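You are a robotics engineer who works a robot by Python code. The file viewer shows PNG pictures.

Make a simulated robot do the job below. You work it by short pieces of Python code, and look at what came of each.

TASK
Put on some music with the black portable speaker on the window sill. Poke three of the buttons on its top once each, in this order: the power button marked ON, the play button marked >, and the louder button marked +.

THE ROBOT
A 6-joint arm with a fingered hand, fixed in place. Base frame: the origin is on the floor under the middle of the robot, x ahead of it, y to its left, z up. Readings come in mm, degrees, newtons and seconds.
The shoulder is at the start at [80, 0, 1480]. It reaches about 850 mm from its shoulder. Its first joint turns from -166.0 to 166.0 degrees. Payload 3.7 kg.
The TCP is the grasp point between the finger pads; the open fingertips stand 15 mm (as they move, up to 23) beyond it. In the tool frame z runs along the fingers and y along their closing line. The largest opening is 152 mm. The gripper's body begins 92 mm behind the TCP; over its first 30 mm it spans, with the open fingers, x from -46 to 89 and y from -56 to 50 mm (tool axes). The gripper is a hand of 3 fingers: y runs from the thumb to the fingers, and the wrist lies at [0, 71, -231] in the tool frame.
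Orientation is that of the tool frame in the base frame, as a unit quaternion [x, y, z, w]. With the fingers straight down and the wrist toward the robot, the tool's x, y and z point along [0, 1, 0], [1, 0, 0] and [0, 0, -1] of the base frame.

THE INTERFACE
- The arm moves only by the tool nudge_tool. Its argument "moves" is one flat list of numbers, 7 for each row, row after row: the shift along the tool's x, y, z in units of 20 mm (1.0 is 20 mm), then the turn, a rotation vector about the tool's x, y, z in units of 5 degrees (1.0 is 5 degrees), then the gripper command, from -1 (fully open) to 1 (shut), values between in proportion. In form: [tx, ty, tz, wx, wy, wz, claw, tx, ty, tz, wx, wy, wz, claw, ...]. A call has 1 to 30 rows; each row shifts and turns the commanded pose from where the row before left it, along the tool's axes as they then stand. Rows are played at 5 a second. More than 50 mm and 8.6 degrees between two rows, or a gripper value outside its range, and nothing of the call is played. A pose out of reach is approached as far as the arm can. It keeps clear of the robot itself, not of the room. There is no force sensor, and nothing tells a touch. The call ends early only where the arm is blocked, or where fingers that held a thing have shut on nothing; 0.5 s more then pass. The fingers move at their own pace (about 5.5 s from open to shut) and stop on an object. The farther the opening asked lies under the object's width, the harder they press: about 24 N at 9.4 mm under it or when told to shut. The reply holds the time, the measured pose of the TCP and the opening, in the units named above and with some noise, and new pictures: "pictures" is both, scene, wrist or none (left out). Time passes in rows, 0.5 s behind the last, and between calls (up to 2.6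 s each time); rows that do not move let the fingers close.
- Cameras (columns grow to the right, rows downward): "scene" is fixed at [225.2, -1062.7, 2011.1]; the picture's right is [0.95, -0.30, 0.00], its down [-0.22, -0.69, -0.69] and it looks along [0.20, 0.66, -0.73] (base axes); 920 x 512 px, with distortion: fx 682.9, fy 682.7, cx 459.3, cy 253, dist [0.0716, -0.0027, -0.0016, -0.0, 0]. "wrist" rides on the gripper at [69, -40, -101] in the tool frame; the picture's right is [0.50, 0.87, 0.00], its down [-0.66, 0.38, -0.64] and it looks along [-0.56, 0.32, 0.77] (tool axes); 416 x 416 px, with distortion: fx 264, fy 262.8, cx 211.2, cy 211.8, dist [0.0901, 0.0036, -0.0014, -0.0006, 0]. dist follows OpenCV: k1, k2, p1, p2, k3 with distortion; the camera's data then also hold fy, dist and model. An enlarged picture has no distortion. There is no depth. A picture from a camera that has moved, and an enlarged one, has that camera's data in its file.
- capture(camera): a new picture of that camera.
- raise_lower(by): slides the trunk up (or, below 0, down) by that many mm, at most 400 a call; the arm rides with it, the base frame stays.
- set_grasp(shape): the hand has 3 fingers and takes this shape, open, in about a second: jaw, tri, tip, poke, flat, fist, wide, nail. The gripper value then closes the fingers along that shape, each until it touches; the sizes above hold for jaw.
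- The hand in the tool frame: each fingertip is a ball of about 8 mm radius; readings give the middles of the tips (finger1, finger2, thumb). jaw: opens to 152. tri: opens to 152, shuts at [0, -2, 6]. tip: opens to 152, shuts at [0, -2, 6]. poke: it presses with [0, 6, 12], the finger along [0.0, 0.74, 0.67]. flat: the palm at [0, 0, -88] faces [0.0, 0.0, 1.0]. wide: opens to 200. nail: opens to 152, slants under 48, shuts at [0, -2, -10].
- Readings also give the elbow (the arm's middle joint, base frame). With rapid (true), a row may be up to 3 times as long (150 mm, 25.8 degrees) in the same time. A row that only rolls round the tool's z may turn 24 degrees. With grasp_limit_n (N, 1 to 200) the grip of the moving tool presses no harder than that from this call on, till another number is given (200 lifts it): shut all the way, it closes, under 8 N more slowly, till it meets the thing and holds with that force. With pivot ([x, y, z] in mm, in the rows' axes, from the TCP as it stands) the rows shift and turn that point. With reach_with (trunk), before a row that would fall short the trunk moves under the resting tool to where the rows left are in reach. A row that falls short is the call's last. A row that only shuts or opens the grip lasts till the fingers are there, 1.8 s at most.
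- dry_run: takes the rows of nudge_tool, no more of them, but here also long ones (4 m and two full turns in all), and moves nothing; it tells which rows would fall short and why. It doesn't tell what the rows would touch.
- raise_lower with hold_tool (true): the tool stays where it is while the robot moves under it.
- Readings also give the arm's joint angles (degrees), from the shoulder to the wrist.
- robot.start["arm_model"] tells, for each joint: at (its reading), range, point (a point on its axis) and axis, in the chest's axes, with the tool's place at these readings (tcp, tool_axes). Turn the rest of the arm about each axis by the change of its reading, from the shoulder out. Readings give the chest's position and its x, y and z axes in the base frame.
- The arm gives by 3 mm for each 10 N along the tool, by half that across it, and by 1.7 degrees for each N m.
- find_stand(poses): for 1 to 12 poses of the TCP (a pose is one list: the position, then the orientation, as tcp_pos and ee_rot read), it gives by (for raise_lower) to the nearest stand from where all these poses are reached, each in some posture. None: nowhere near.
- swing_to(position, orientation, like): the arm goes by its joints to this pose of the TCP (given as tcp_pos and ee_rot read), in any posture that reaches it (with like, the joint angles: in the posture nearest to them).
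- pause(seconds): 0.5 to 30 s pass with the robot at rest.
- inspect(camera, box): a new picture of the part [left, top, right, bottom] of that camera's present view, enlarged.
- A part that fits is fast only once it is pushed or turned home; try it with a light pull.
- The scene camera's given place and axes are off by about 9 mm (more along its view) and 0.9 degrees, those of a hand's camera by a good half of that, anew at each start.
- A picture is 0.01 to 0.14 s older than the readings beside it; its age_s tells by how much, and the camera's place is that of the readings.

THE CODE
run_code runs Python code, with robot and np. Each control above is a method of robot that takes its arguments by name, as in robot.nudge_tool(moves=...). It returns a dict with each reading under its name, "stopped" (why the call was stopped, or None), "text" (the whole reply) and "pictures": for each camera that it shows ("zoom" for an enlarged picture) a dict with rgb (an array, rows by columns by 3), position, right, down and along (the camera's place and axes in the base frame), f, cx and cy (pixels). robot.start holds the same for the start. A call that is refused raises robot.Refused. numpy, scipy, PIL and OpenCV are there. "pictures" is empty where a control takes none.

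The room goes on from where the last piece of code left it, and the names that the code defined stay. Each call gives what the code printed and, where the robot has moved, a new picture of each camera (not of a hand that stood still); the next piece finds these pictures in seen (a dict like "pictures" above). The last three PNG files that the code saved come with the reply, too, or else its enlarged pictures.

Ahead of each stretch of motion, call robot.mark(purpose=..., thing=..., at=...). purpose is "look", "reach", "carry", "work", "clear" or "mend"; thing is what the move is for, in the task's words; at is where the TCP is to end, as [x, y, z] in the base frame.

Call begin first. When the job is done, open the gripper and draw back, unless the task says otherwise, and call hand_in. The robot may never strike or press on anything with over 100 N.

Request:
begin()

```text
The code runs in /workdir/runs/start0.
time_s: 0.0
tcp_pos: [295.2, -524.8, 1174.5]
ee_rot: [0.706, 0.708, 0.001, 0.001]
opening: 151.9
shape: jaw
fingertips: [[73.6, 41.9, 5.9], [-72.5, 41.7, 6.2], [-0.1, -83.6, 6.4]]
joint angles: [61.3, 70.0, 0.0, 29.2, -38.6, -115.2, -73.3]
elbow: [239.3, -293.2, 1397.3]
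trunk travel left (down, up): [-840.0, 0.0]
chest position: [-1.2, 0.6, 1479.8]
chest axes: [[1.0, 0.0, 0.0], [0.0, 1.0, 0.0002], [0.0, -0.0002, 1.0]]
at 0 s; pictures: scene, wrist
```

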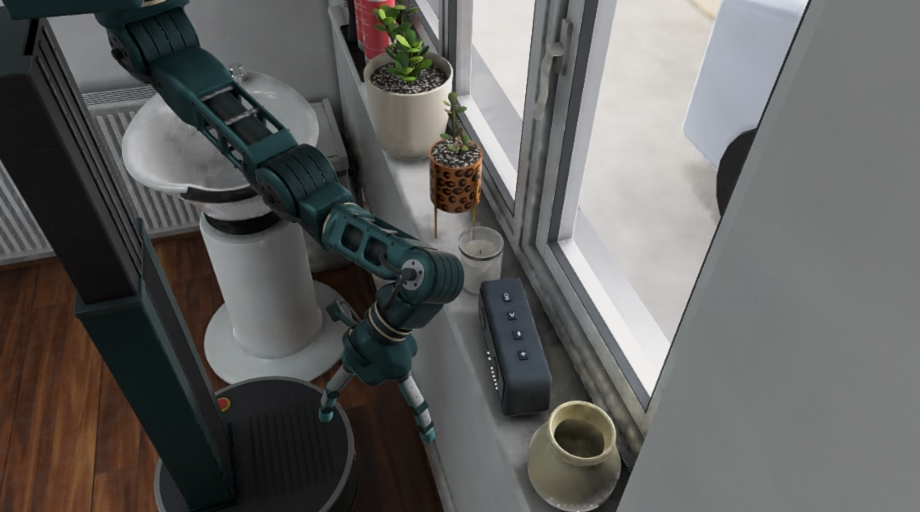

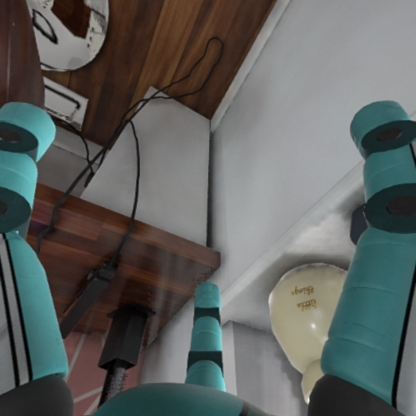

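```python
import json
print({k:v for k,v in robot.start.items() if k not in('pictures','text')})
print(robot.start['text'])
for k,p in robot.start['pictures'].items():
    print(k,{a:b for a,b in p.items() if a!='rgb'})
r=robot.inspect(camera='scene',box=[440,265,600,425]); z1=r['pictures']['zoom']
print({a:b for a,b in z1.items() if a!='rgb'}, z1['rgb'].shape)
r=robot.inspect(camera='scene',box=[475,283,560,368]); z2=r['pictures']['zoom']
print({a:b for a,b in z2.items() if a!='rgb'}, z2['rgb'].shape)
```

```text
{'stopped': None, 'time_s': 0.0, 'tcp_pos': [295.2, -524.8, 1174.5], 'ee_rot': [0.706, 0.708, 0.001, 0.001], 'opening': 151.9, 'shape': 'jaw', 'fingertips': [[73.6, 41.9, 5.9], [-72.5, 41.7, 6.2], [-0.1, -83.6, 6.4]], 'joint angles': [61.3, 70.0, 0.0, 29.2, -38.6, -115.2, -73.3], 'elbow': [239.3, -293.2, 1397.3], 'trunk travel left (down, up)': [-840.0, 0.0], 'chest position': [-1.2, 0.6, 1479.8], 'chest axes': [[1.0, 0.0, 0.0], [0.0, 1.0, 0.0002], [0.0, -0.0002, 1.0]], 'arm_model': {'at': [61.26, 70.01, 0.0, 29.25, -38.59, -115.17, -73.26], 'range': [[-164.0, 164.0], [-66.0, 124.0], [0.0, 0.0], [2.0, 147.0], [-164.0, 164.0], [-115.0, 55.0], [-172.0, 172.0]], 'point': [[80.0, 0.3, 98.3], [80.0, 0.3, 0.1], [126.3, -84.1, -34.9], [240.0, -291.5, -83.6], [282.5, -368.9, -104.7], [366.9, -522.9, -76.1], [322.0, -523.1, -129.7]], 'axis': [[0.0, -0.0002, -1.0], [-0.8768, -0.4809, 0.0001], [0.0, 0.0, 0.0], [-0.8768, -0.4809, 0.0001], [0.4746, -0.8653, 0.1611], [-0.7336, -0.2878, 0.6156], [-0.642, -0.0034, -0.7667]], 'slides': [False, False, False, False, False, False, False], 'tcp': [296.5, -523.6, -306.7], 'tool_axes': [[-0.0021, 1.0, -0.0027], [1.0, 0.0021, 0.001], [0.001, -0.0027, -1.0]]}}
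time_s: 0.0
tcp_pos: [295.2, -524.8, 1174.5]
ee_rot: [0.706, 0.708, 0.001, 0.001]
opening: 151.9
shape: jaw
fingertips: [[73.6, 41.9, 5.9], [-72.5, 41.7, 6.2], [-0.1, -83.6, 6.4]]
joint angles: [61.3, 70.0, 0.0, 29.2, -38.6, -115.2, -73.3]
elbow: [239.3, -293.2, 1397.3]
trunk travel left (down, up): [-840.0, 0.0]
chest position: [-1.2, 0.6, 1479.8]
chest axes: [[1.0, 0.0, 0.0], [0.0, 1.0, 0.0002], [0.0, -0.0002, 1.0]]
scene {'position': array([  225.2, -1062.7,  2011.1]), 'right': array([ 0.9546, -0.2979,  0.    ]), 'down': array([-0.2162, -0.6929, -0.6879]), 'along': array([ 0.2049,  0.6566, -0.7258]), 'f': 682.9, 'cx': 459.3, 'cy': 253.0, 'fy': 682.7, 'dist': array([ 0.0716, -0.0027, -0.0016, -0.    ,  0.    ]), 'model': 'radial', 'age_s': 0.07}
wrist {'position': array([ 257. , -455.9, 1273.1]), 'right': array([0.8647, 0.5023, 0.    ]), 'down': array([ 0.3836, -0.6604,  0.6456]), 'along': array([ 0.3243, -0.5583, -0.7637]), 'f': 264.0, 'cx': 211.2, 'cy': 211.8, 'fy': 262.8, 'dist': array([ 0.0901,  0.0036, -0.0014, -0.0006,  0.    ]), 'model': 'radial', 'age_s': 0.034}
{'position': array([  225.2, -1062.7,  2011.1]), 'right': array([ 0.9546, -0.2979,  0.    ]), 'down': array([-0.2162, -0.6929, -0.6879]), 'along': array([ 0.2049,  0.6566, -0.7258]), 'f': 2188.8, 'cx': 266.0, 'cy': -38.7, 'age_s': 0.07} (511, 920, 3)
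{'position': array([  225.2, -1062.7,  2011.1]), 'right': array([ 0.9546, -0.2979,  0.    ]), 'down': array([-0.2162, -0.6929, -0.6879]), 'along': array([ 0.2049,  0.6566, -0.7258]), 'f': 4111.2, 'cx': 110.0, 'cy': -180.5, 'age_s': 0.07} (511, 920, 3)
at 0 s; pictures: 002_zoom.png, 003_zoom.png
```

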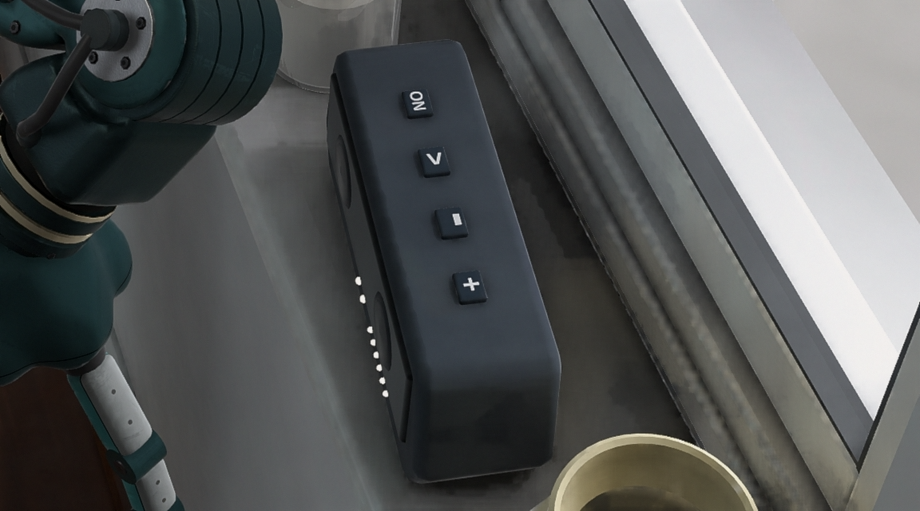

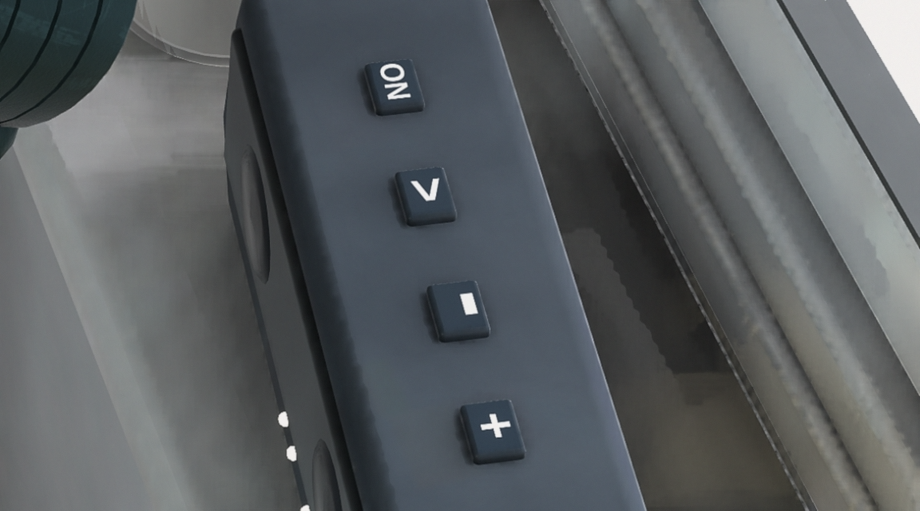

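```python
from PIL import Image
import cv2
from scipy.spatial.transform import Rotation as Rot
r=robot.inspect(camera='wrist',box=[208,140,416,348]); w1=r['pictures']['zoom']
print({a:b for a,b in w1.items() if a!='rgb'}, w1['rgb'].shape)
r=robot.inspect(camera='scene',box=[290,340,470,460]); z3=r['pictures']['zoom']
print({a:b for a,b in z3.items() if a!='rgb'}, z3['rgb'].shape)
r=robot.inspect(camera='scene',box=[360,262,740,512]); z4=r['pictures']['zoom']
print({a:b for a,b in z4.items() if a!='rgb'}, z4['rgb'].shape)
```

```text
{'position': array([ 257. , -455.9, 1273.1]), 'right': array([0.8647, 0.5023, 0.    ]), 'down': array([ 0.3836, -0.6604,  0.6456]), 'along': array([ 0.3243, -0.5583, -0.7637]), 'f': 534.3, 'cx': 13.7, 'cy': 144.7, 'age_s': 0.034} (416, 416, 3)
{'position': array([  225.2, -1062.7,  2011.1]), 'right': array([ 0.9546, -0.2979,  0.    ]), 'down': array([-0.2162, -0.6929, -0.6879]), 'along': array([ 0.2049,  0.6566, -0.7258]), 'f': 2925.4, 'cx': 797.8, 'cy': -371.4, 'age_s': 0.07} (511, 920, 3)
{'position': array([  225.2, -1062.7,  2011.1]), 'right': array([ 0.9546, -0.2979,  0.    ]), 'down': array([-0.2162, -0.6929, -0.6879]), 'along': array([ 0.2049,  0.6566, -0.7258]), 'f': 1409.7, 'cx': 275.8, 'cy': -18.8, 'age_s': 0.07} (511, 920, 3)
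at 0 s; pictures: 004_zoom.png, 005_zoom.png, 006_zoom.png
```

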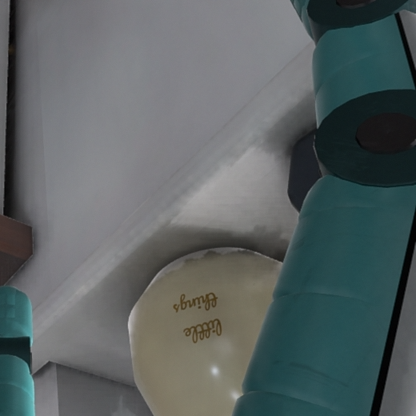

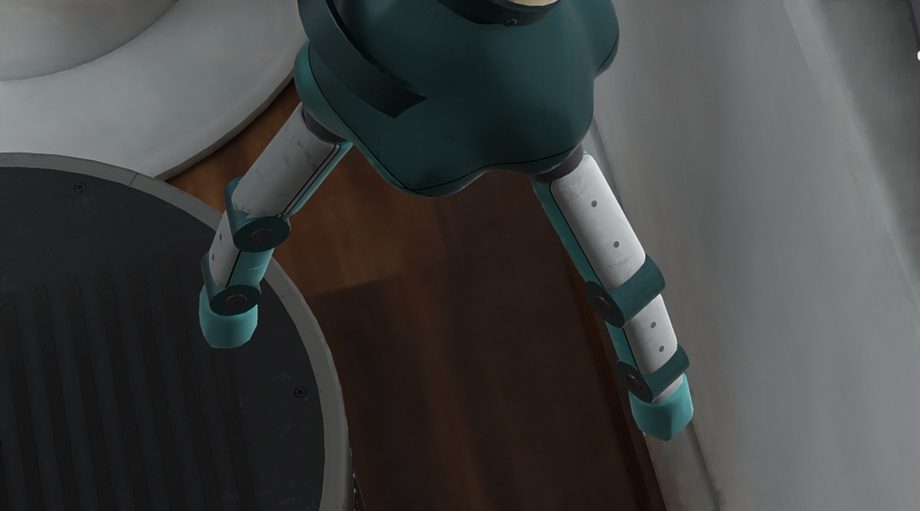

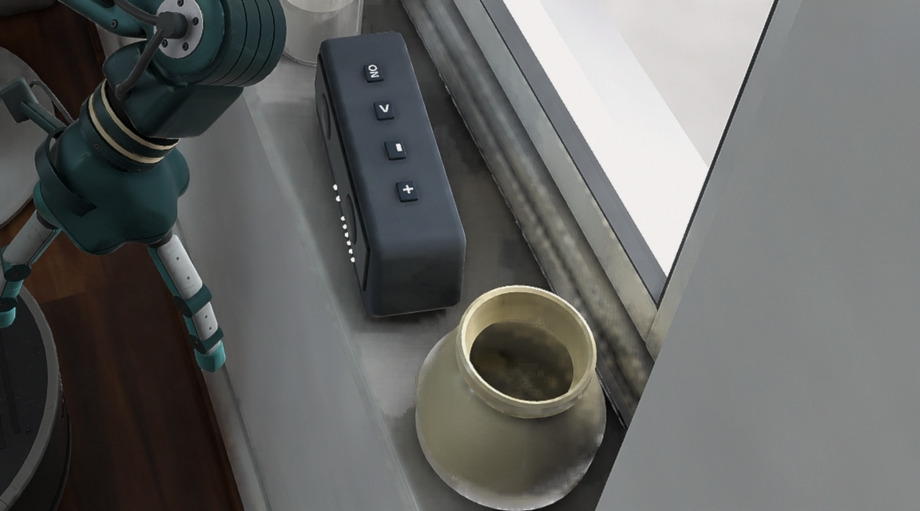

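```python
def ray(p,u,v):
    if 'dist' in p:
        K=np.array([[p['f'],0,p['cx']],[0,p['fy'],p['cy']],[0,0,1.]])
        x,y=cv2.undistortPoints(np.array([[[u,v]]],float),K,np.array(p['dist'],float))[0,0]
    else:
        x=(u-p['cx'])/p['f']; y=(v-p['cy'])/p['f']
    d=np.array(p['right'])*x+np.array(p['down'])*y+np.array(p['along'])
    return np.array(p['position'],float),d/np.linalg.norm(d)
def proj(p,X):
    d=np.array(X,float)-p['position']
    c=np.array([d@p['right'],d@p['down'],d@p['along']])
    if 'dist' in p:
        K=np.array([[p['f'],0,p['cx']],[0,p['fy'],p['cy']],[0,0,1.]])
        return cv2.projectPoints(c[None],np.zeros(3),np.zeros(3),K,np.array(p['dist'],float))[0][0,0]
    return np.array([p['cx']+p['f']*c[0]/c[2],p['cy']+p['f']*c[1]/c[2]])
def atz(p,u,v,z):
    o,d=ray(p,u,v); return o+d*(z-o[2])/d[2]
def tri(rays):
    A=np.zeros((3,3));b=np.zeros(3)
    for o,d in rays:
        M=np.eye(3)-np.outer(d,d);A+=M;b+=M@o
    X=np.linalg.solve(A,b)
    return X,[float(np.linalg.norm(np.cross(X-o,d))) for o,d in rays]
np.set_printoptions(precision=2,suppress=True)
S=robot.start['pictures']['scene'];W=robot.start['pictures']['wrist']
R0=Rot.from_quat(robot.start['ee_rot']).as_matrix();P0=np.array(robot.start['tcp_pos'])
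for t in robot.start['fingertips']:
    X=P0+R0@np.array(t);print(X,proj(z3,X),proj(W,X))
o,d1=ray(w1,40,333);_,d2=ray(w1,300,80);n=np.cross(d1,d2)
for uv in[(255,120),(330,300),(412,500)]:
    o2,d=ray(z4,*uv);t=(o-o2)@n/(d@n);print('edge',o2+t*d)
print(tri([ray(z4,372,315),ray(w1,289,193)]))
for z in (950,1000,1050,1100):
    print(z,[atz(z2,u,v,z) for u,v in[(395,85),(426,194),(459,309),(493,430)]])
```

```text
[ 336.91 -451.08 1168.72] [584.4    0.06] [405.28 103.67]
[ 337.12 -597.18 1168.42] [698.74 353.33] [208.76 292.66]
[ 211.62 -525.14 1167.86] [271.51 268.65] [ 12.18 105.56]
edge [ 425.36 -362.83 1074.2 ]
edge [ 428.7  -546.91 1080.4 ]
edge [ 430.51 -710.87 1087.25]
(array([ 463.65, -558.27, 1079.71]), [11.563187801466844, 11.563187801466873])
950 [array([ 579.41, -248.23,  950.  ]), array([ 573.19, -294.82,  950.  ]), array([ 567.02, -341.71,  950.  ]), array([ 560.63, -388.64,  950.  ])]
1000 [array([ 562.72, -286.61, 1000.  ]), array([ 556.79, -331.  , 1000.  ]), array([ 550.92, -375.69, 1000.  ]), array([ 544.82, -420.4 , 1000.  ])]
1050 [array([ 546.03, -324.99, 1050.  ]), array([ 540.4 , -367.18, 1050.  ]), array([ 534.81, -409.66, 1050.  ]), array([ 529.02, -452.16, 1050.  ])]
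1100 [array([ 529.34, -363.37, 1100.  ]), array([ 524.  , -403.37, 1100.  ]), array([ 518.7 , -443.63, 1100.  ]), array([ 513.21, -483.93, 1100.  ])]
at 0 s; pictures: none, as the robot has not moved
```

```python
r=robot.inspect(camera='wrist',box=[0,0,416,416]); w2=r['pictures']['zoom']
print({a:b for a,b in w2.items() if a!='rgb'}, w2['rgb'].shape)
def overlay(p,pts,name,sc=2,rad=8):
    im=cv2.resize(p['rgb'],None,fx=sc,fy=sc,interpolation=cv2.INTER_CUBIC).copy()
    for X in pts:
        uv=(proj(p,X)+.5)*sc-.5;dist=(np.array(X)-p['position'])@p['along']
        cv2.circle(im,tuple(int(round(a)) for a in uv),max(2,int(rad*p['f']/dist*sc)),(255,0,0),1)
        cv2.circle(im,tuple(int(round(a)) for a in uv),1,(255,255,0),-1)
    Image.fromarray(im).save(name)
tips=[P0+R0@np.array(t) for t in robot.start['fingertips']]
overlay(W,tips,'a.png');overlay(S,tips+[P0+R0@np.array([0,71,-231]),robot.start['elbow'],W['position']],'b.png');overlay(w2,tips,'c.png')
```

```text
{'position': array([ 257. , -455.9, 1273.1]), 'right': array([0.86, 0.5 , 0.  ]), 'down': array([ 0.38, -0.66,  0.65]), 'along': array([ 0.32, -0.56, -0.76]), 'f': 276.6, 'cx': 210.5, 'cy': 210.8, 'age_s': 0.034} (416, 416, 3)
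at 0 s; pictures: a.png, b.png, c.png
```

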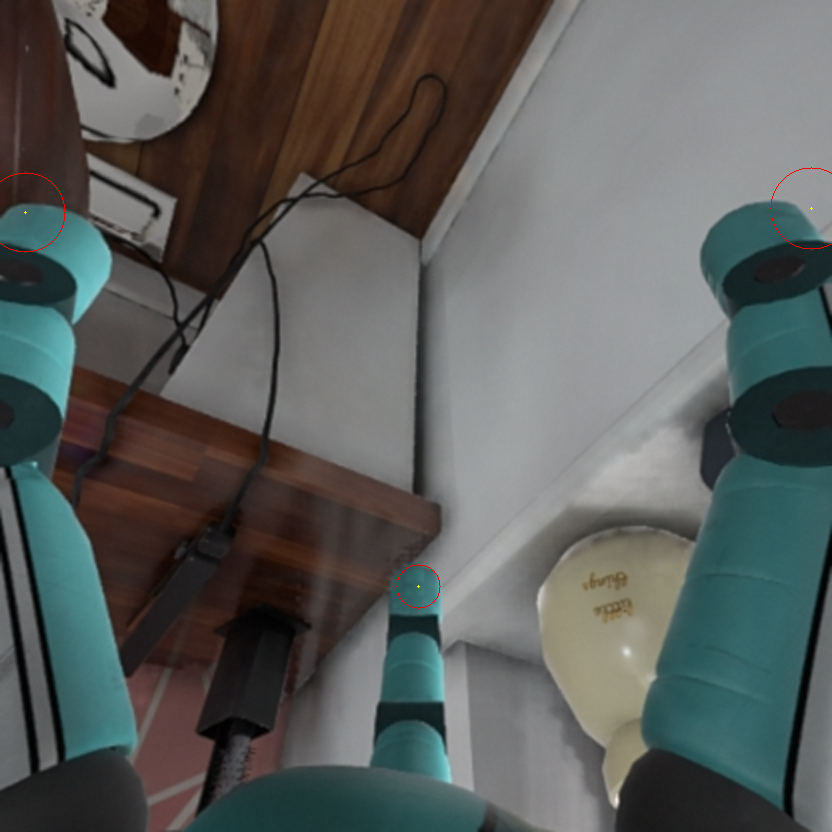

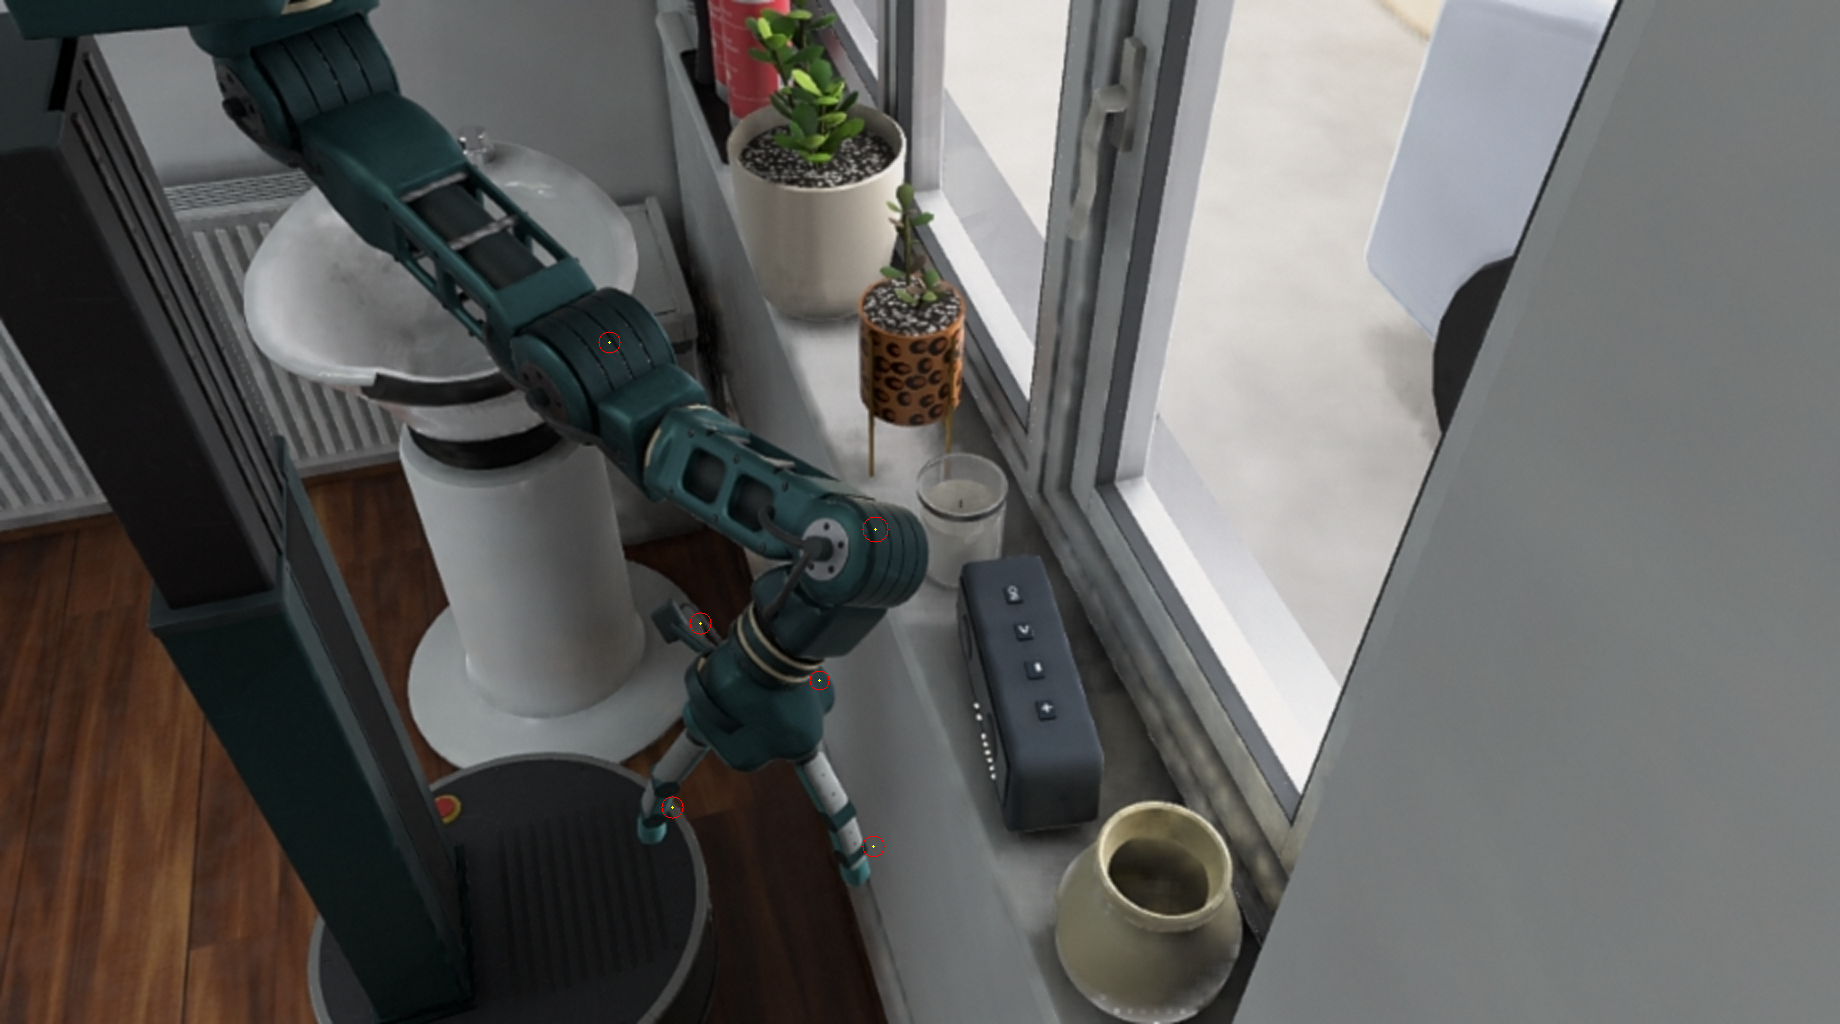

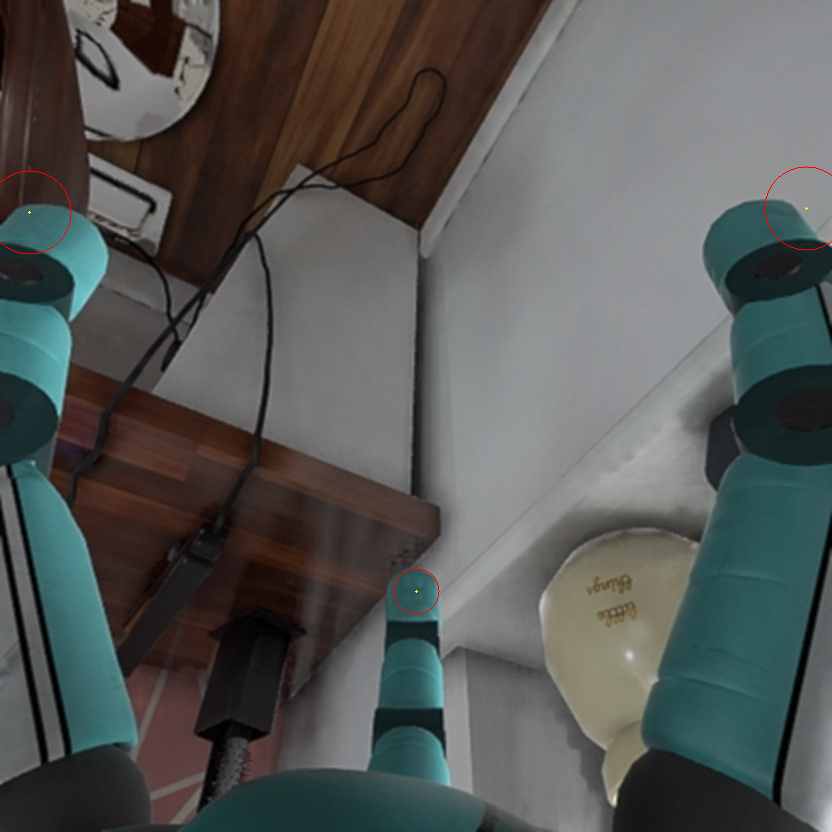

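```python
def zoom(cam,box):
    return robot.inspect(camera=cam,box=[int(b) for b in box])['pictures']['zoom']
cal0={}
cal0['sT']=zoom('scene',[300,375,453,460])
cal0['wL']=zoom('wrist',[0,90,150,240])
cal0['wR']=zoom('wrist',[266,90,416,240])
cal0['wM']=zoom('wrist',[133,266,283,416])
for k,p in cal0.items(): print(k,p['f'],p['cx'],p['cy'])
Image.fromarray(cv2.resize(np.hstack([cal0[k]['rgb'] for k in('wL','wM','wR')]),None,fx=1.5,fy=1.5,interpolation=cv2.INTER_CUBIC)).save('a.png')
Image.fromarray(cal0['sT']['rgb']).save('b.png')
rs=[robot.capture(camera='wrist') for i in range(3)]
for r in rs: print(r['text'])
```

```text
sT 4130.3 958.0 -734.9
wL 744.5 570.1 336.3
wR 743.7 -142.4 336.4
wM 739.8 216.5 -141.9
taken
taken
taken
at 0 s; pictures: a.png, b.png
```

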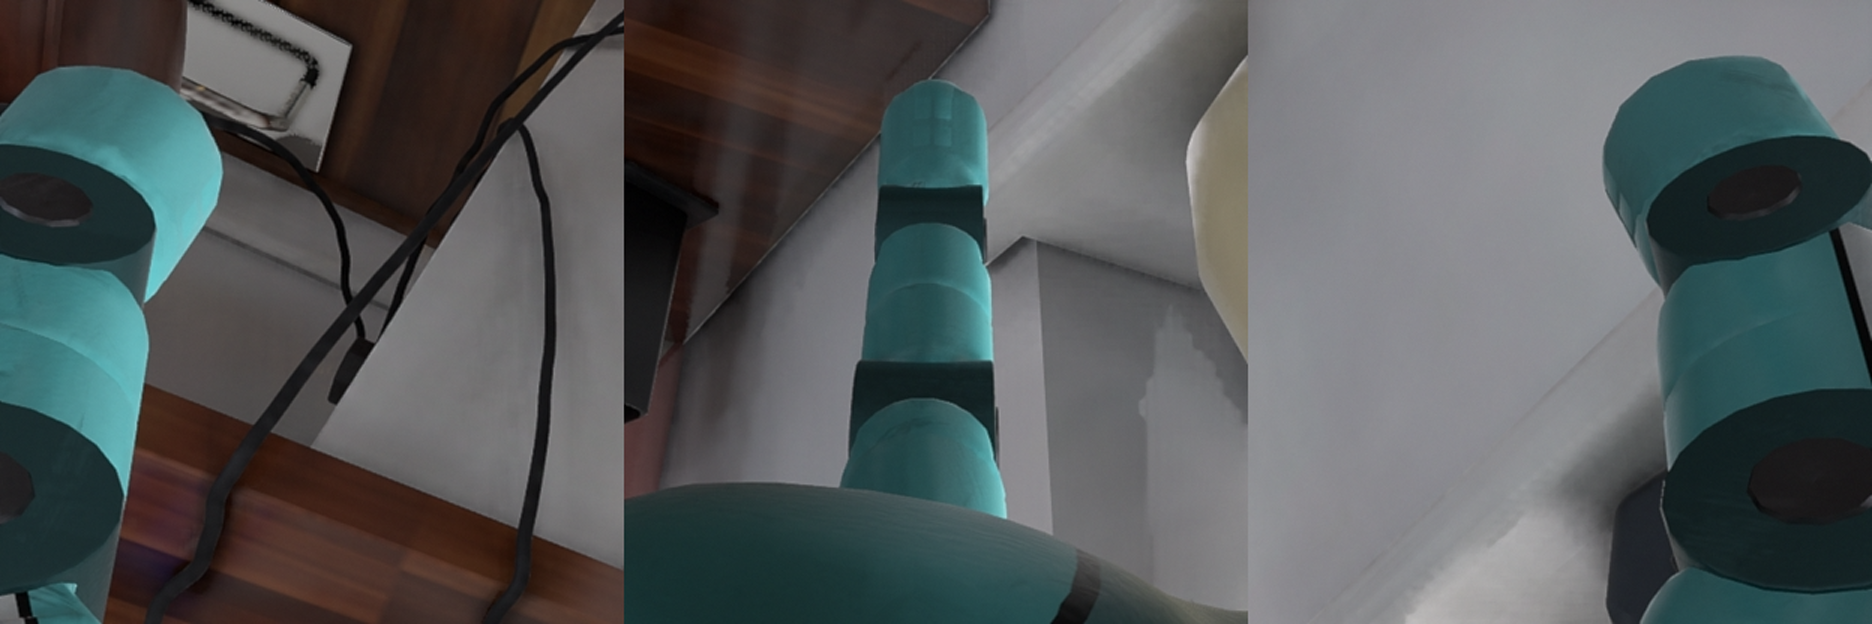

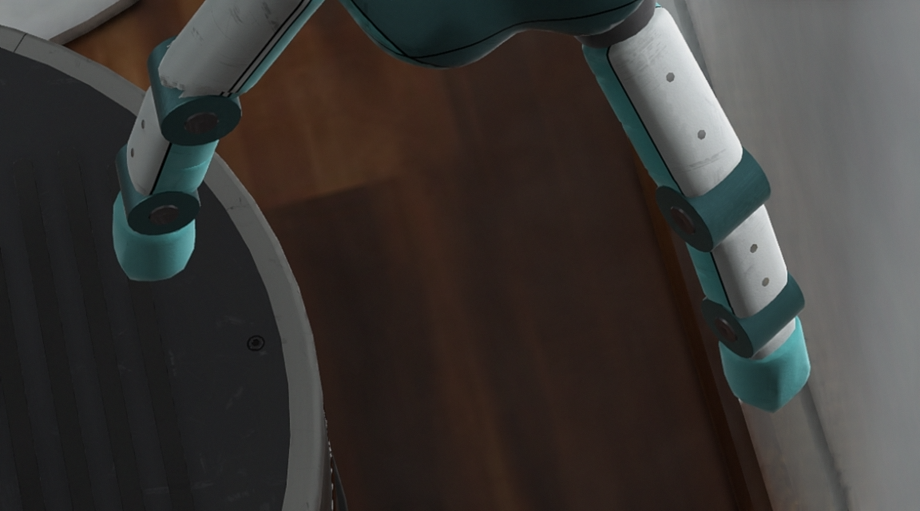

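```python
robot.mark(purpose='reach',thing='power button marked ON on the black portable speaker',at=[525,-390,1200])
r=robot.set_grasp(shape='poke');print(r['text']);st=r
cal1={}
cal1['s']=zoom('scene',[290,330,470,460])
cal1['w']=zoom('wrist',[0,0,416,416])
```

```text
time_s: 1.6
tcp_pos: [295.2, -524.8, 1174.5]
ee_rot: [0.706, 0.708, 0.001, 0.001]
opening: 0.0
shape: poke
fingertips: [[16.7, 9.2, -31.1], [-16.1, 8.7, -31.0], [-0.3, 4.8, 4.7]]
joint angles: [61.3, 70.0, 0.0, 29.3, -38.6, -115.2, -73.3]
elbow: [239.3, -293.2, 1397.3]
trunk travel left (down, up): [-840.0, 0.0]
chest position: [-1.2, 0.6, 1479.8]
chest axes: [[1.0, 0.0, 0.0], [0.0, 1.0, 0.0002], [0.0, -0.0002, 1.0]]
at 2 s; pictures: scene, wrist, 016_zoom.png, 017_zoom.png
```

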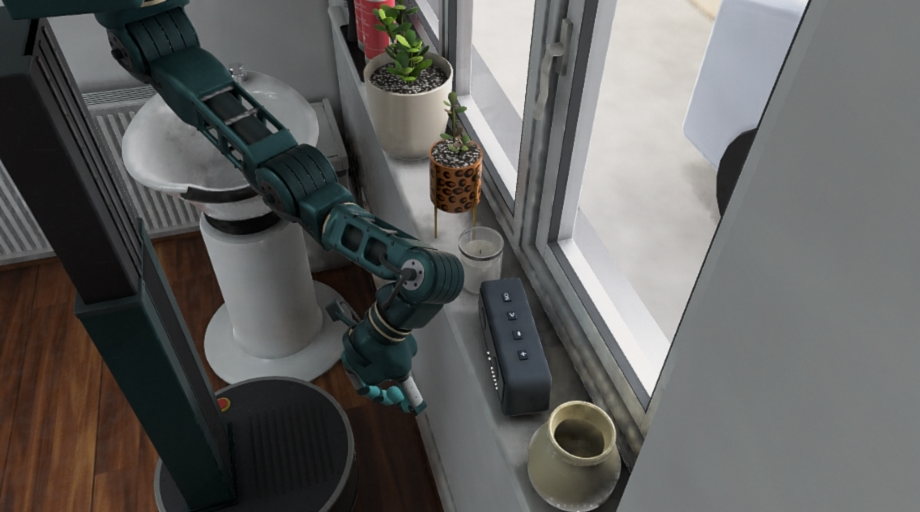

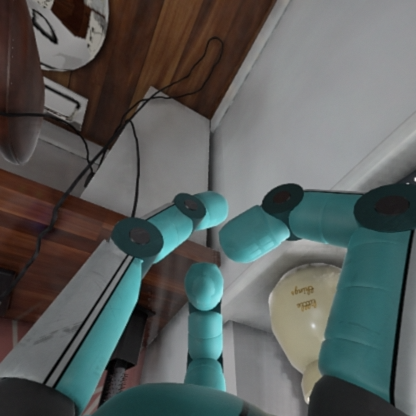

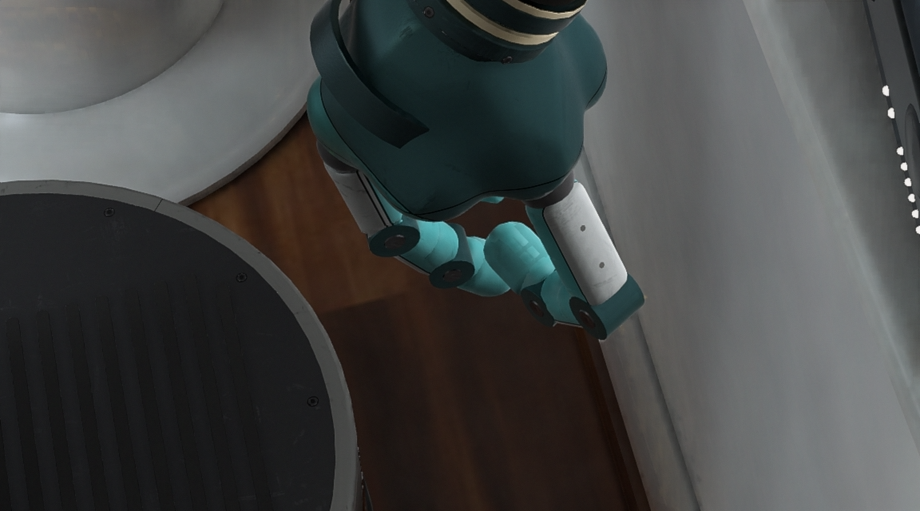

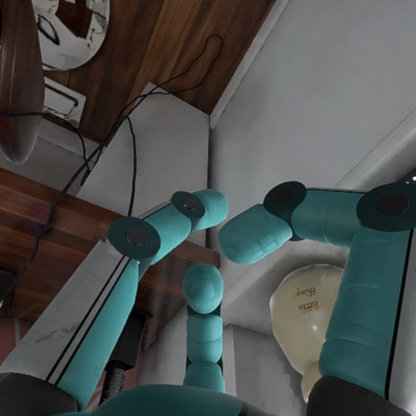

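```python
from scipy.optimize import least_squares
def corr(p,x):
    # x: rotvec(deg) and shift(mm) in camera axes
    q=dict(p);C=np.array([p['right'],p['down'],p['along']]).T
    U,_,Vt=np.linalg.svd(C);C=U@Vt
    C2=C@Rot.from_rotvec(np.radians(x[:3])).as_matrix()
    q['right'],q['down'],q['along']=C2.T;q['position']=np.array(p['position'])+C@x[3:6];return q
T=lambda t:P0+R0@np.array(t)
ft1=st['fingertips']
obsS=[(cal0['sT'],tips[2],(153,248)),(cal0['sT'],tips[1],(767,376)),(cal1['s'],T(ft1[2]),(490,274)),(cal1['s'],T(ft1[1]),(510,245))]
obsW=[(cal0['wL'],tips[2],(62,112)),(cal0['wR'],tips[0],(312,110)),(cal0['wM'],tips[1],(206,86)),(cal1['w'],T(ft1[2]),(210,206)),(cal1['w'],T(ft1[0]),(241,240)),(cal1['w'],T(ft1[1]),(202,284))]
def res(x):
    e=[]
    for p,X,uv in obsS: e+=list((proj(corr(p,x[:6]),X)-uv)/p['f']*1000/1.5)
    for p,X,uv in obsW: e+=list((proj(corr(p,x[6:12]),X)-uv)/p['f']*120/1.5)
    e+=list(x[:3]/.7)+list(x[3:6]/np.array([6,6,10]))+list(x[6:9]/.5)+list(x[9:12]/np.array([4,4,6]))
    return np.array(e)
sol=least_squares(res,np.zeros(12));xs,xw=sol.x[:6],sol.x[6:];print(xs,xw,sol.fun)
o,d1=ray(corr(w1,xw),40,333);_,d2=ray(corr(w1,xw),300,80);n=np.cross(d1,d2)
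for uv in[(255,120),(330,300),(412,500)]:
    o2,d=ray(corr(z4,xs),*uv);t=(o-o2)@n/(d@n);print('edge',o2+t*d)
print(tri([ray(corr(z4,xs),372,315),ray(corr(w1,xw),289,193)]))
cal1['w2']=zoom('wrist',[300,130,416,246])
cal1['w3']=zoom('wrist',[150,170,300,320])
cal1['w4']=zoom('wrist',[250,255,410,415])
```

```text
[ 0.84  0.53 -0.27  1.44 -2.25  8.41] [  0.04   0.11   0.14   2.35  -3.45 -10.11] [ 0.36 -0.03 -0.12 -0.75  0.56 -0.58 -0.71  1.26  0.92 -1.04 -0.22 -1.49
 -0.61  0.    0.03  0.8   0.32  0.92 -0.55  0.65  1.19  0.76 -0.39  0.24
 -0.38  0.84  0.07  0.22  0.28  0.59 -0.86 -1.68]
edge [ 452.04 -320.08 1045.63]
edge [ 454.1  -512.92 1053.22]
edge [ 454.71 -683.63 1061.34]
(array([ 475.66, -547.89, 1081.83]), [3.2221130601135433, 3.222113060113706])
at 2 s; pictures: 019_zoom.png, 020_zoom.png, 021_zoom.png
```

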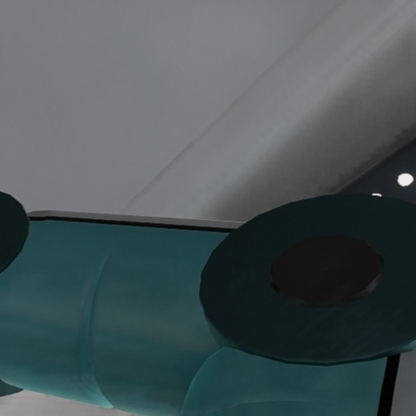

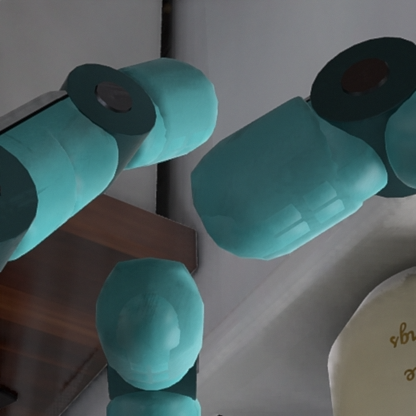

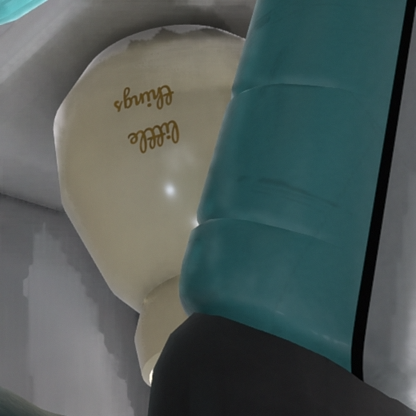

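```python
leds=[(358,281),(362,299),(370,330),(373,342),(376,355),(379,368),(382,381),(385,394)]
Z1=corr(z1,xs);Z4=corr(z4,xs);Z2=corr(z2,xs);SS=corr(S,xs)
for uv in leds:
    print(tri([ray(Z1,*uv),ray(corr(cal1['w2'],xw),405,180)]))
for zs in(1055,1075):
    print('sill',zs)
    print(' spk bottom',atz(Z1,415,482,zs),atz(Z1,548,465,zs))
    print(' frame',atz(Z4,410,20,zs),atz(Z4,620,420,zs))
    print(' candle',atz(SS,480,280,zs),'plant leg',atz(SS,436,237,zs))
    for h in(60,75,90):
        print('  top',h,atz(Z1,425,375,zs+h),atz(Z1,556,358,zs+h),atz(Z1,342,55,zs+h),atz(Z1,460,42,zs+h))
    for h in(120,150,180): print('  vase',h,atz(Z4,527,345,zs+h),atz(Z4,510,425,zs+35))
    for h in(40,60,80,100): print('  sash',h,atz(Z4,660,310,zs+h),atz(Z4,645,345,zs+h))
am=robot.start['arm_model'];chest=np.array(robot.start['chest position'])
def fk(q,full=False):
    Rm=np.eye(3);t=np.zeros(3);pts=[]
    for i in range(7):
        a=np.array(am['axis'][i]);p=np.array(am['point'][i]);pts.append(Rm@p+t+chest)
        if np.linalg.norm(a)<.5: continue
        Ri=Rot.from_rotvec(a/np.linalg.norm(a)*np.radians(q[i]-am['at'][i])).as_matrix()
        t=Rm@(p-Ri@p)+t;Rm=Rm@Ri
    P=Rm@np.array(am['tcp'])+t+chest;Rt=Rm@np.array(am['tool_axes']).T
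    return (P,Rt,pts) if full else (P,Rt)
idx=[0,1,3,4,5,6];lo=np.array(am['range'])[idx,0];hi=np.array(am['range'])[idx,1]
def ik(P,Rt,q0):
    def f(x):
        q=np.zeros(7);q[idx]=x;p,r=fk(q)
        return np.r_[p-P,Rot.from_matrix(r@Rt.T).as_rotvec()*300]
    s=least_squares(f,np.clip(np.array(q0)[idx],lo+.01,hi-.01),bounds=(lo,hi));q=np.zeros(7);q[idx]=s.x
    return q,np.linalg.norm(s.fun)
Rd=np.array([[0,1,0],[1,0,0],[0,0,-1.]]).T
def ori(yaw,tilt): return Rot.from_euler('z',yaw,degrees=True).as_matrix()@Rd@Rot.from_euler('x',tilt,degrees=True).as_matrix()
print(ori(0,15)@np.array([0,.74,.67]))
from scipy.spatial.transform import Slerp
for yaw in(0,30,60,90,120,150,180,-30,-60,-90):
  for tilt in (0,12):
    q=np.array(am['at']);Pg=np.array([520,-400,1200.]);mx=0
    for s in np.linspace(0,1,15):
        q,e=ik(P0+(Pg-P0)*s,ori(yaw*s,tilt*s),q);mx=max(mx,e)
    q2,e2=ik(np.array([510,-500,1155.]),ori(yaw,tilt),q)
    print(yaw,tilt,q,round(mx,1),q2,round(e2,1),fk(q,True)[2][5])
```

```text
(array([ 467.85, -461.31, 1101.98]), [15.86624931486297, 15.866249314862959])
(array([ 470.87, -464.07, 1095.05]), [12.09850505794843, 12.098505057948556])
(array([ 476.54, -468.97, 1082.88]), [5.660759126282275, 5.660759126282249])
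(array([ 478.65, -470.91, 1078.27]), [3.142077473806934, 3.142077473806869])
(array([ 480.78, -473.05, 1073.4 ]), [0.38018469325073423, 0.38018469325047693])
(array([ 482.88, -475.21, 1068.58]), [2.3921206981577017, 2.392120698157699])
(array([ 484.96, -477.41, 1063.8 ]), [5.174528032349063, 5.174528032349016])
(array([ 487.  , -479.64, 1059.08]), [7.966718933867184, 7.966718933867109])
sill 1055
 spk bottom [ 479.53 -537.1  1055.  ] [ 546.03 -547.62 1055.  ]
 frame [ 620.24 -256.88 1055.  ] [ 622.25 -670.22 1055.  ]
 candle [ 533.01 -252.16 1055.  ] plant leg [ 486.17 -117.37 1055.  ]
  top 60 [ 488.52 -516.41 1115.  ] [ 552.61 -526.   1115.  ] [ 517.2  -309.36 1115.  ] [ 582.41 -319.26 1115.  ]
  top 75 [ 484.15 -525.49 1130.  ] [ 547.16 -534.91 1130.  ] [ 512.35 -321.93 1130.  ] [ 576.46 -331.66 1130.  ]
  top 90 [ 479.78 -534.57 1145.  ] [ 541.71 -543.83 1145.  ] [ 507.49 -334.49 1145.  ] [ 570.51 -344.05 1145.  ]
  vase 120 [ 538.47 -652.79 1175.  ] [ 532.69 -665.06 1090.  ]
  vase 150 [ 527.3  -667.33 1205.  ] [ 532.69 -665.06 1090.  ]
  vase 180 [ 516.13 -681.88 1235.  ] [ 532.69 -665.06 1090.  ]
  sash 40 [ 674.39 -616.6  1095.  ] [ 650.04 -639.27 1095.  ]
  sash 60 [ 664.61 -626.25 1115.  ] [ 640.8  -648.41 1115.  ]
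  sash 80 [ 654.83 -635.89 1135.  ] [ 631.56 -657.56 1135.  ]
  sash 100 [ 645.06 -645.53 1155.  ] [ 622.32 -666.7  1155.  ]
sill 1075
 spk bottom [ 474.26 -548.01 1075.  ] [ 539.36 -558.3  1075.  ]
 frame [ 612.01 -273.67 1075.  ] [ 613.98 -678.33 1075.  ]
 candle [ 526.62 -269.06 1075.  ] plant leg [ 480.76 -137.1  1075.  ]
  top 60 [ 482.69 -528.52 1135.  ] [ 545.35 -537.89 1135.  ] [ 510.73 -326.11 1135.  ] [ 574.48 -335.79 1135.  ]
  top 75 [ 478.32 -537.6  1150.  ] [ 539.9  -546.81 1150.  ] [ 505.88 -338.68 1150.  ] [ 568.53 -348.19 1150.  ]
  top 90 [ 473.95 -546.68 1165.  ] [ 534.45 -555.72 1165.  ] [ 501.02 -351.24 1165.  ] [ 562.58 -360.58 1165.  ]
  vase 120 [ 531.03 -662.48 1195.  ] [ 526.06 -673.59 1110.  ]
  vase 150 [ 519.85 -677.03 1225.  ] [ 526.06 -673.59 1110.  ]
  vase 180 [ 508.68 -691.58 1255.  ] [ 526.06 -673.59 1110.  ]
  sash 40 [ 664.61 -626.25 1115.  ] [ 640.8  -648.41 1115.  ]
  sash 60 [ 654.83 -635.89 1135.  ] [ 631.56 -657.56 1135.  ]
  sash 80 [ 645.06 -645.53 1155.  ] [ 622.32 -666.7  1155.  ]
  sash 100 [ 635.28 -655.17 1175.  ] [ 613.07 -675.84 1175.  ]
[ 0.54  0.   -0.84]
0 0 [  38.12   83.17    0.      5.89  -26.42 -115.    -43.88] 36.3 [  44.95   76.52    0.     13.51  -29.11 -107.52  -49.15] 84.4 [ 554.13 -372.03 1434.74]
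0 12 [  36.09   83.29    0.      2.    -33.18 -115.    -44.09] 72.1 [  42.25   75.86    0.     13.5   -37.33 -112.49  -50.24] 112.8 [ 564.45 -353.19 1418.45]
30 0 [  36.04   79.61    0.     13.5   -37.81 -106.21  -72.58] 12.6 [ 43.48  75.92   0.    13.5  -38.16 -93.49 -74.11] 60.2 [ 568.21 -355.23 1431.99]
30 12 [  32.2    78.11    0.     13.5   -48.29 -109.37  -71.82] 29.8 [ 39.79  74.62   0.    13.5  -48.67 -96.49 -72.35] 73.8 [ 589.75 -320.85 1416.19]
60 0 [  35.49   66.48    0.     43.1   -40.76 -101.49 -106.87] 2.5 [ 43.4   75.43   0.    13.51 -39.46 -77.14 -98.19] 32.3 [ 555.37 -338.88 1430.55]
60 12 [  30.94   64.35    0.     43.54  -53.18 -100.2  -104.81] 0.5 [ 39.37  73.62   0.    13.5  -51.97 -77.88 -92.25] 27.8 [ 578.56 -298.71 1410.82]
90 0 [  36.81   57.9     0.     62.54  -31.03  -93.23 -136.26] 0.7 [  44.96   75.21    0.     13.51  -31.16  -61.09 -126.36] 7.4 [ 520.06 -329.4  1430.56]
90 12 [  32.75   51.25    0.     72.76  -41.51  -89.49 -135.79] 0.0 [  41.67   60.51    0.     42.21  -39.43  -67.96 -128.17] 0.0 [ 520.06 -283.01 1410.84]
120 0 [  39.93   53.81    0.     71.82  -12.76  -87.46 -163.77] 0.1 [  48.     66.93    0.     32.25   -8.87  -60.12 -166.29] 0.0 [ 484.74 -338.84 1430.56]
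120 12 [  38.05   45.13    0.     86.32  -17.31  -81.95 -163.55] 0.0 [  46.99   52.19    0.     60.26  -11.63  -61.69 -166.31] 0.0 [ 461.55 -298.66 1410.85]
150 0 [  39.02   52.78    0.     73.6    -1.26  -86.04 -172.  ] 95.5 [  42.7    78.6     0.      2.    -13.66  -39.82 -172.  ] 105.1 [ 486.34 -329.34 1428.35]
150 12 [  39.42   43.53    0.     89.14   -0.84  -80.1  -172.  ] 92.2 [  43.36   56.02    0.     49.12   -8.49  -53.45 -172.  ] 120.4 [ 447.09 -301.82 1408.11]
180 0 [  44.25   48.54    0.     97.76   25.55 -105.49 -172.  ] 223.6 [  36.14   72.71    0.      2.    -28.82  -28.73 -172.  ] 228.8 [ 403.62 -315.45 1478.41]
180 12 [  46.4    44.39    0.    105.18   27.99  -99.55 -172.  ] 215.5 [  38.22   70.12    0.      2.    -28.96  -15.26 -172.  ] 230.5 [ 373.08 -308.04 1468.34]
-30 0 [  41.23   83.8     0.      2.     -8.33 -115.    -13.3 ] 59.0 [  47.45   77.76    0.     11.41  -12.8  -115.    -20.07] 99.2 [ 531.24 -395.53 1423.75]
-30 12 [  40.83   81.74    0.      2.    -10.94 -115.    -14.44] 114.1 [  46.45   80.68    0.      3.19  -15.99 -115.    -19.91] 139.3 [ 532.14 -390.83 1402.17]
-60 0 [  43.82   83.99    0.      2.     11.93 -115.     19.08] 57.2 [  50.3    78.44    0.      9.8     7.19 -115.     11.15] 101.3 [ 513.01 -415.68 1425.76]
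-60 12 [  44.41   81.96    0.      2.     15.6  -115.     20.59] 109.0 [  50.85   81.15    0.      2.      9.01 -115.     11.14] 143.4 [ 507.01 -418.57 1404.46]
-90 0 [  46.9    81.68    0.      9.29   29.4  -115.     49.97] 52.6 [  52.98   76.67    0.     13.51   25.18 -110.75   41.4 ] 89.7 [ 492.29 -440.84 1434.58]
-90 12 [  49.49   83.58    0.      2.     36.34 -115.     48.44] 88.8 [  55.24   76.83    0.     11.78   32.22 -115.     42.37] 121.5 [ 469.47 -456.24 1421.46]
at 2 s; pictures: none, as the robot has not moved
```

```python
Pc=P0.copy();Rc=R0.copy()
def rows_for(poses,P=None,R=None):
    P=Pc if P is None else P;R=Rc if R is None else R;out=[]
    for p,r in poses:
        out.append(list(R.T@(p-P)/20)+list(np.degrees(Rot.from_matrix(R.T@r).as_rotvec())/5)+[-1]);P,R=p,r
    return np.array(out)
def ease(n,ramp=3):
    v=np.minimum(1,np.minimum(np.arange(1,n+1),np.arange(n,0,-1))/(ramp+.5));return np.cumsum(v)/v.sum()
def bez(ps,s):
    ps=[np.array(p,float) for p in ps]
    while len(ps)>1: ps=[a+(b-a)*s for a,b in zip(ps,ps[1:])]
    return ps[0]
YAW,TILT=108,12
PA=np.array([495,-385,1222.])
posesA=[(bez([P0,[370,-460,1235],PA],s),ori(YAW*s,TILT*s)) for s in ease(18)]
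rw=rows_for(posesA);print(np.linalg.norm(rw[:,:3],axis=1)*20,np.linalg.norm(rw[:,3:6],axis=1)*5)
q=np.array(am['at'])
for p,r_ in posesA:
    q,e=ik(p,r_,q);pts=fk(q,True)[2];print(p,q,round(e,1),pts[3],pts[5])
print(robot.dry_run(moves=rw.ravel().tolist())['text'])
o,d=ray(SS,452,92)
for y in(-80,-120):print('plant top',o+d*(y-o[1])/d[1])
o,d=ray(SS,540,115);print('handle',o+d*(590-o[0])/d[0])
```

```text
[ 4.3   8.59 12.91 15.12 15.22 15.36 15.53 15.73 15.97 16.24 16.54 16.87
 17.22 17.6  18.   15.77 10.69  5.4 ] [1.88 4.02 6.04 7.04 7.04 7.04 7.04 7.04 7.04 7.04 7.04 7.04 7.04 7.04
 7.04 6.04 4.02 2.01]
[ 297.99 -522.4  1176.72] [  60.84   70.02    0.     29.93  -39.34 -115.    -75.19] 0.1 [ 240.97 -289.72 1396.27] [ 369.52 -520.08 1406.94]
[ 303.67 -517.57 1181.  ] [  59.79   68.85    0.     33.23  -40.98 -115.    -79.49] 2.5 [ 245.37 -285.17 1389.5 ] [ 377.83 -512.63 1409.99]
[ 312.44 -510.27 1187.04] [  58.19   66.65    0.     39.15  -43.34 -115.    -86.2 ] 4.7 [ 251.29 -277.27 1376.86] [ 389.03 -499.37 1414.38]
[ 323.07 -501.68 1193.51] [  56.29   63.6     0.     47.16  -45.82 -115.    -94.2 ] 4.7 [ 257.15 -266.44 1359.59] [ 399.85 -480.31 1419.59]
[ 334.12 -493.01 1199.37] [  54.31   60.56    0.     55.35  -47.81 -115.   -101.96] 1.5 [ 262.26 -254.57 1342.68] [ 408.51 -458.19 1425.47]
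[ 345.6  -484.25 1204.61] [  52.37   58.46    0.     61.18  -48.86 -113.98 -108.54] 0.0 [ 267.63 -244.05 1331.25] [ 417.1  -437.9  1430.17]
[ 357.49 -475.4  1209.23] [  50.46   56.77    0.     65.83  -49.2  -112.34 -114.39] 0.0 [ 272.78 -234.14 1322.17] [ 425.15 -418.72 1433.62]
[ 369.81 -466.47 1213.24] [  48.59   55.2     0.     70.08  -48.97 -110.53 -119.83] 0.0 [ 277.42 -224.35 1313.89] [ 432.13 -399.74 1436.4 ]
[ 382.55 -457.45 1216.62] [  46.76   53.73    0.     73.97  -48.21 -108.59 -124.91] 0.0 [ 281.52 -214.74 1306.24] [ 438.04 -381.19 1438.53]
[ 395.71 -448.35 1219.39] [  45.     52.34    0.     77.53  -46.95 -106.57 -129.67] 0.0 [ 285.03 -205.37 1299.15] [ 442.95 -363.26 1440.01]
[ 409.29 -439.16 1221.55] [  43.31   51.04    0.     80.76  -45.24 -104.49 -134.16] 0.0 [ 287.96 -196.34 1292.55] [ 446.93 -346.18 1440.82]
[ 423.3  -429.88 1223.08] [  41.72   49.81    0.     83.66  -43.08 -102.35 -138.42] 0.0 [ 290.3  -187.72 1286.41] [ 450.08 -330.15 1440.97]
[ 437.72 -420.52 1224.  ] [  40.23   48.65    0.     86.23  -40.52 -100.16 -142.47] 0.0 [ 292.08 -179.6  1280.7 ] [ 452.57 -315.35 1440.47]
[ 452.57 -411.07 1224.3 ] [  38.87   47.56    0.     88.44  -37.56  -97.91 -146.37] 0.0 [ 293.34 -172.07 1275.44] [ 454.53 -301.95 1439.31]
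[ 467.84 -401.54 1223.98] [  37.63   46.55    0.     90.28  -34.23  -95.59 -150.16] 0.0 [ 294.13 -165.19 1270.63] [ 456.18 -290.1  1437.49]
[ 481.27 -393.3  1223.22] [  36.69   45.76    0.     91.54  -31.1   -93.54 -153.34] 0.0 [ 294.5  -159.87 1266.89] [ 457.51 -281.27 1435.41]
[ 490.39 -387.77 1222.46] [  36.11   45.27    0.     92.21  -28.87  -92.13 -155.45] 0.0 [ 294.63 -156.64 1264.61] [ 458.42 -276.09 1433.75]
[ 495. -385. 1222.] [  35.85   45.04    0.     92.48  -27.72  -91.41 -156.5 ] 0.0 [ 294.66 -155.12 1263.54] [ 458.9  -273.72 1432.85]
would fall short: row 2, 4 (row 2: joint 5 at its end (1 is at the shoulder); short by 5.0 mm and 2.0 degrees; another posture of the arm reaches the last pose; with reach_with the robot looks for a place from which the rows are in reach)
fingertips at the last pose, as now bent (base frame): [[475.0, -374.0, 1248.0], [508.0, -363.0, 1248.0], [495.0, -381.0, 1214.0]]
plant top [ 530.3   -80.   1355.74]
plant top [ 517.94 -120.   1382.41]
handle [ 590.   -310.12 1447.72]
at 2 s; pictures: scene, wrist
```

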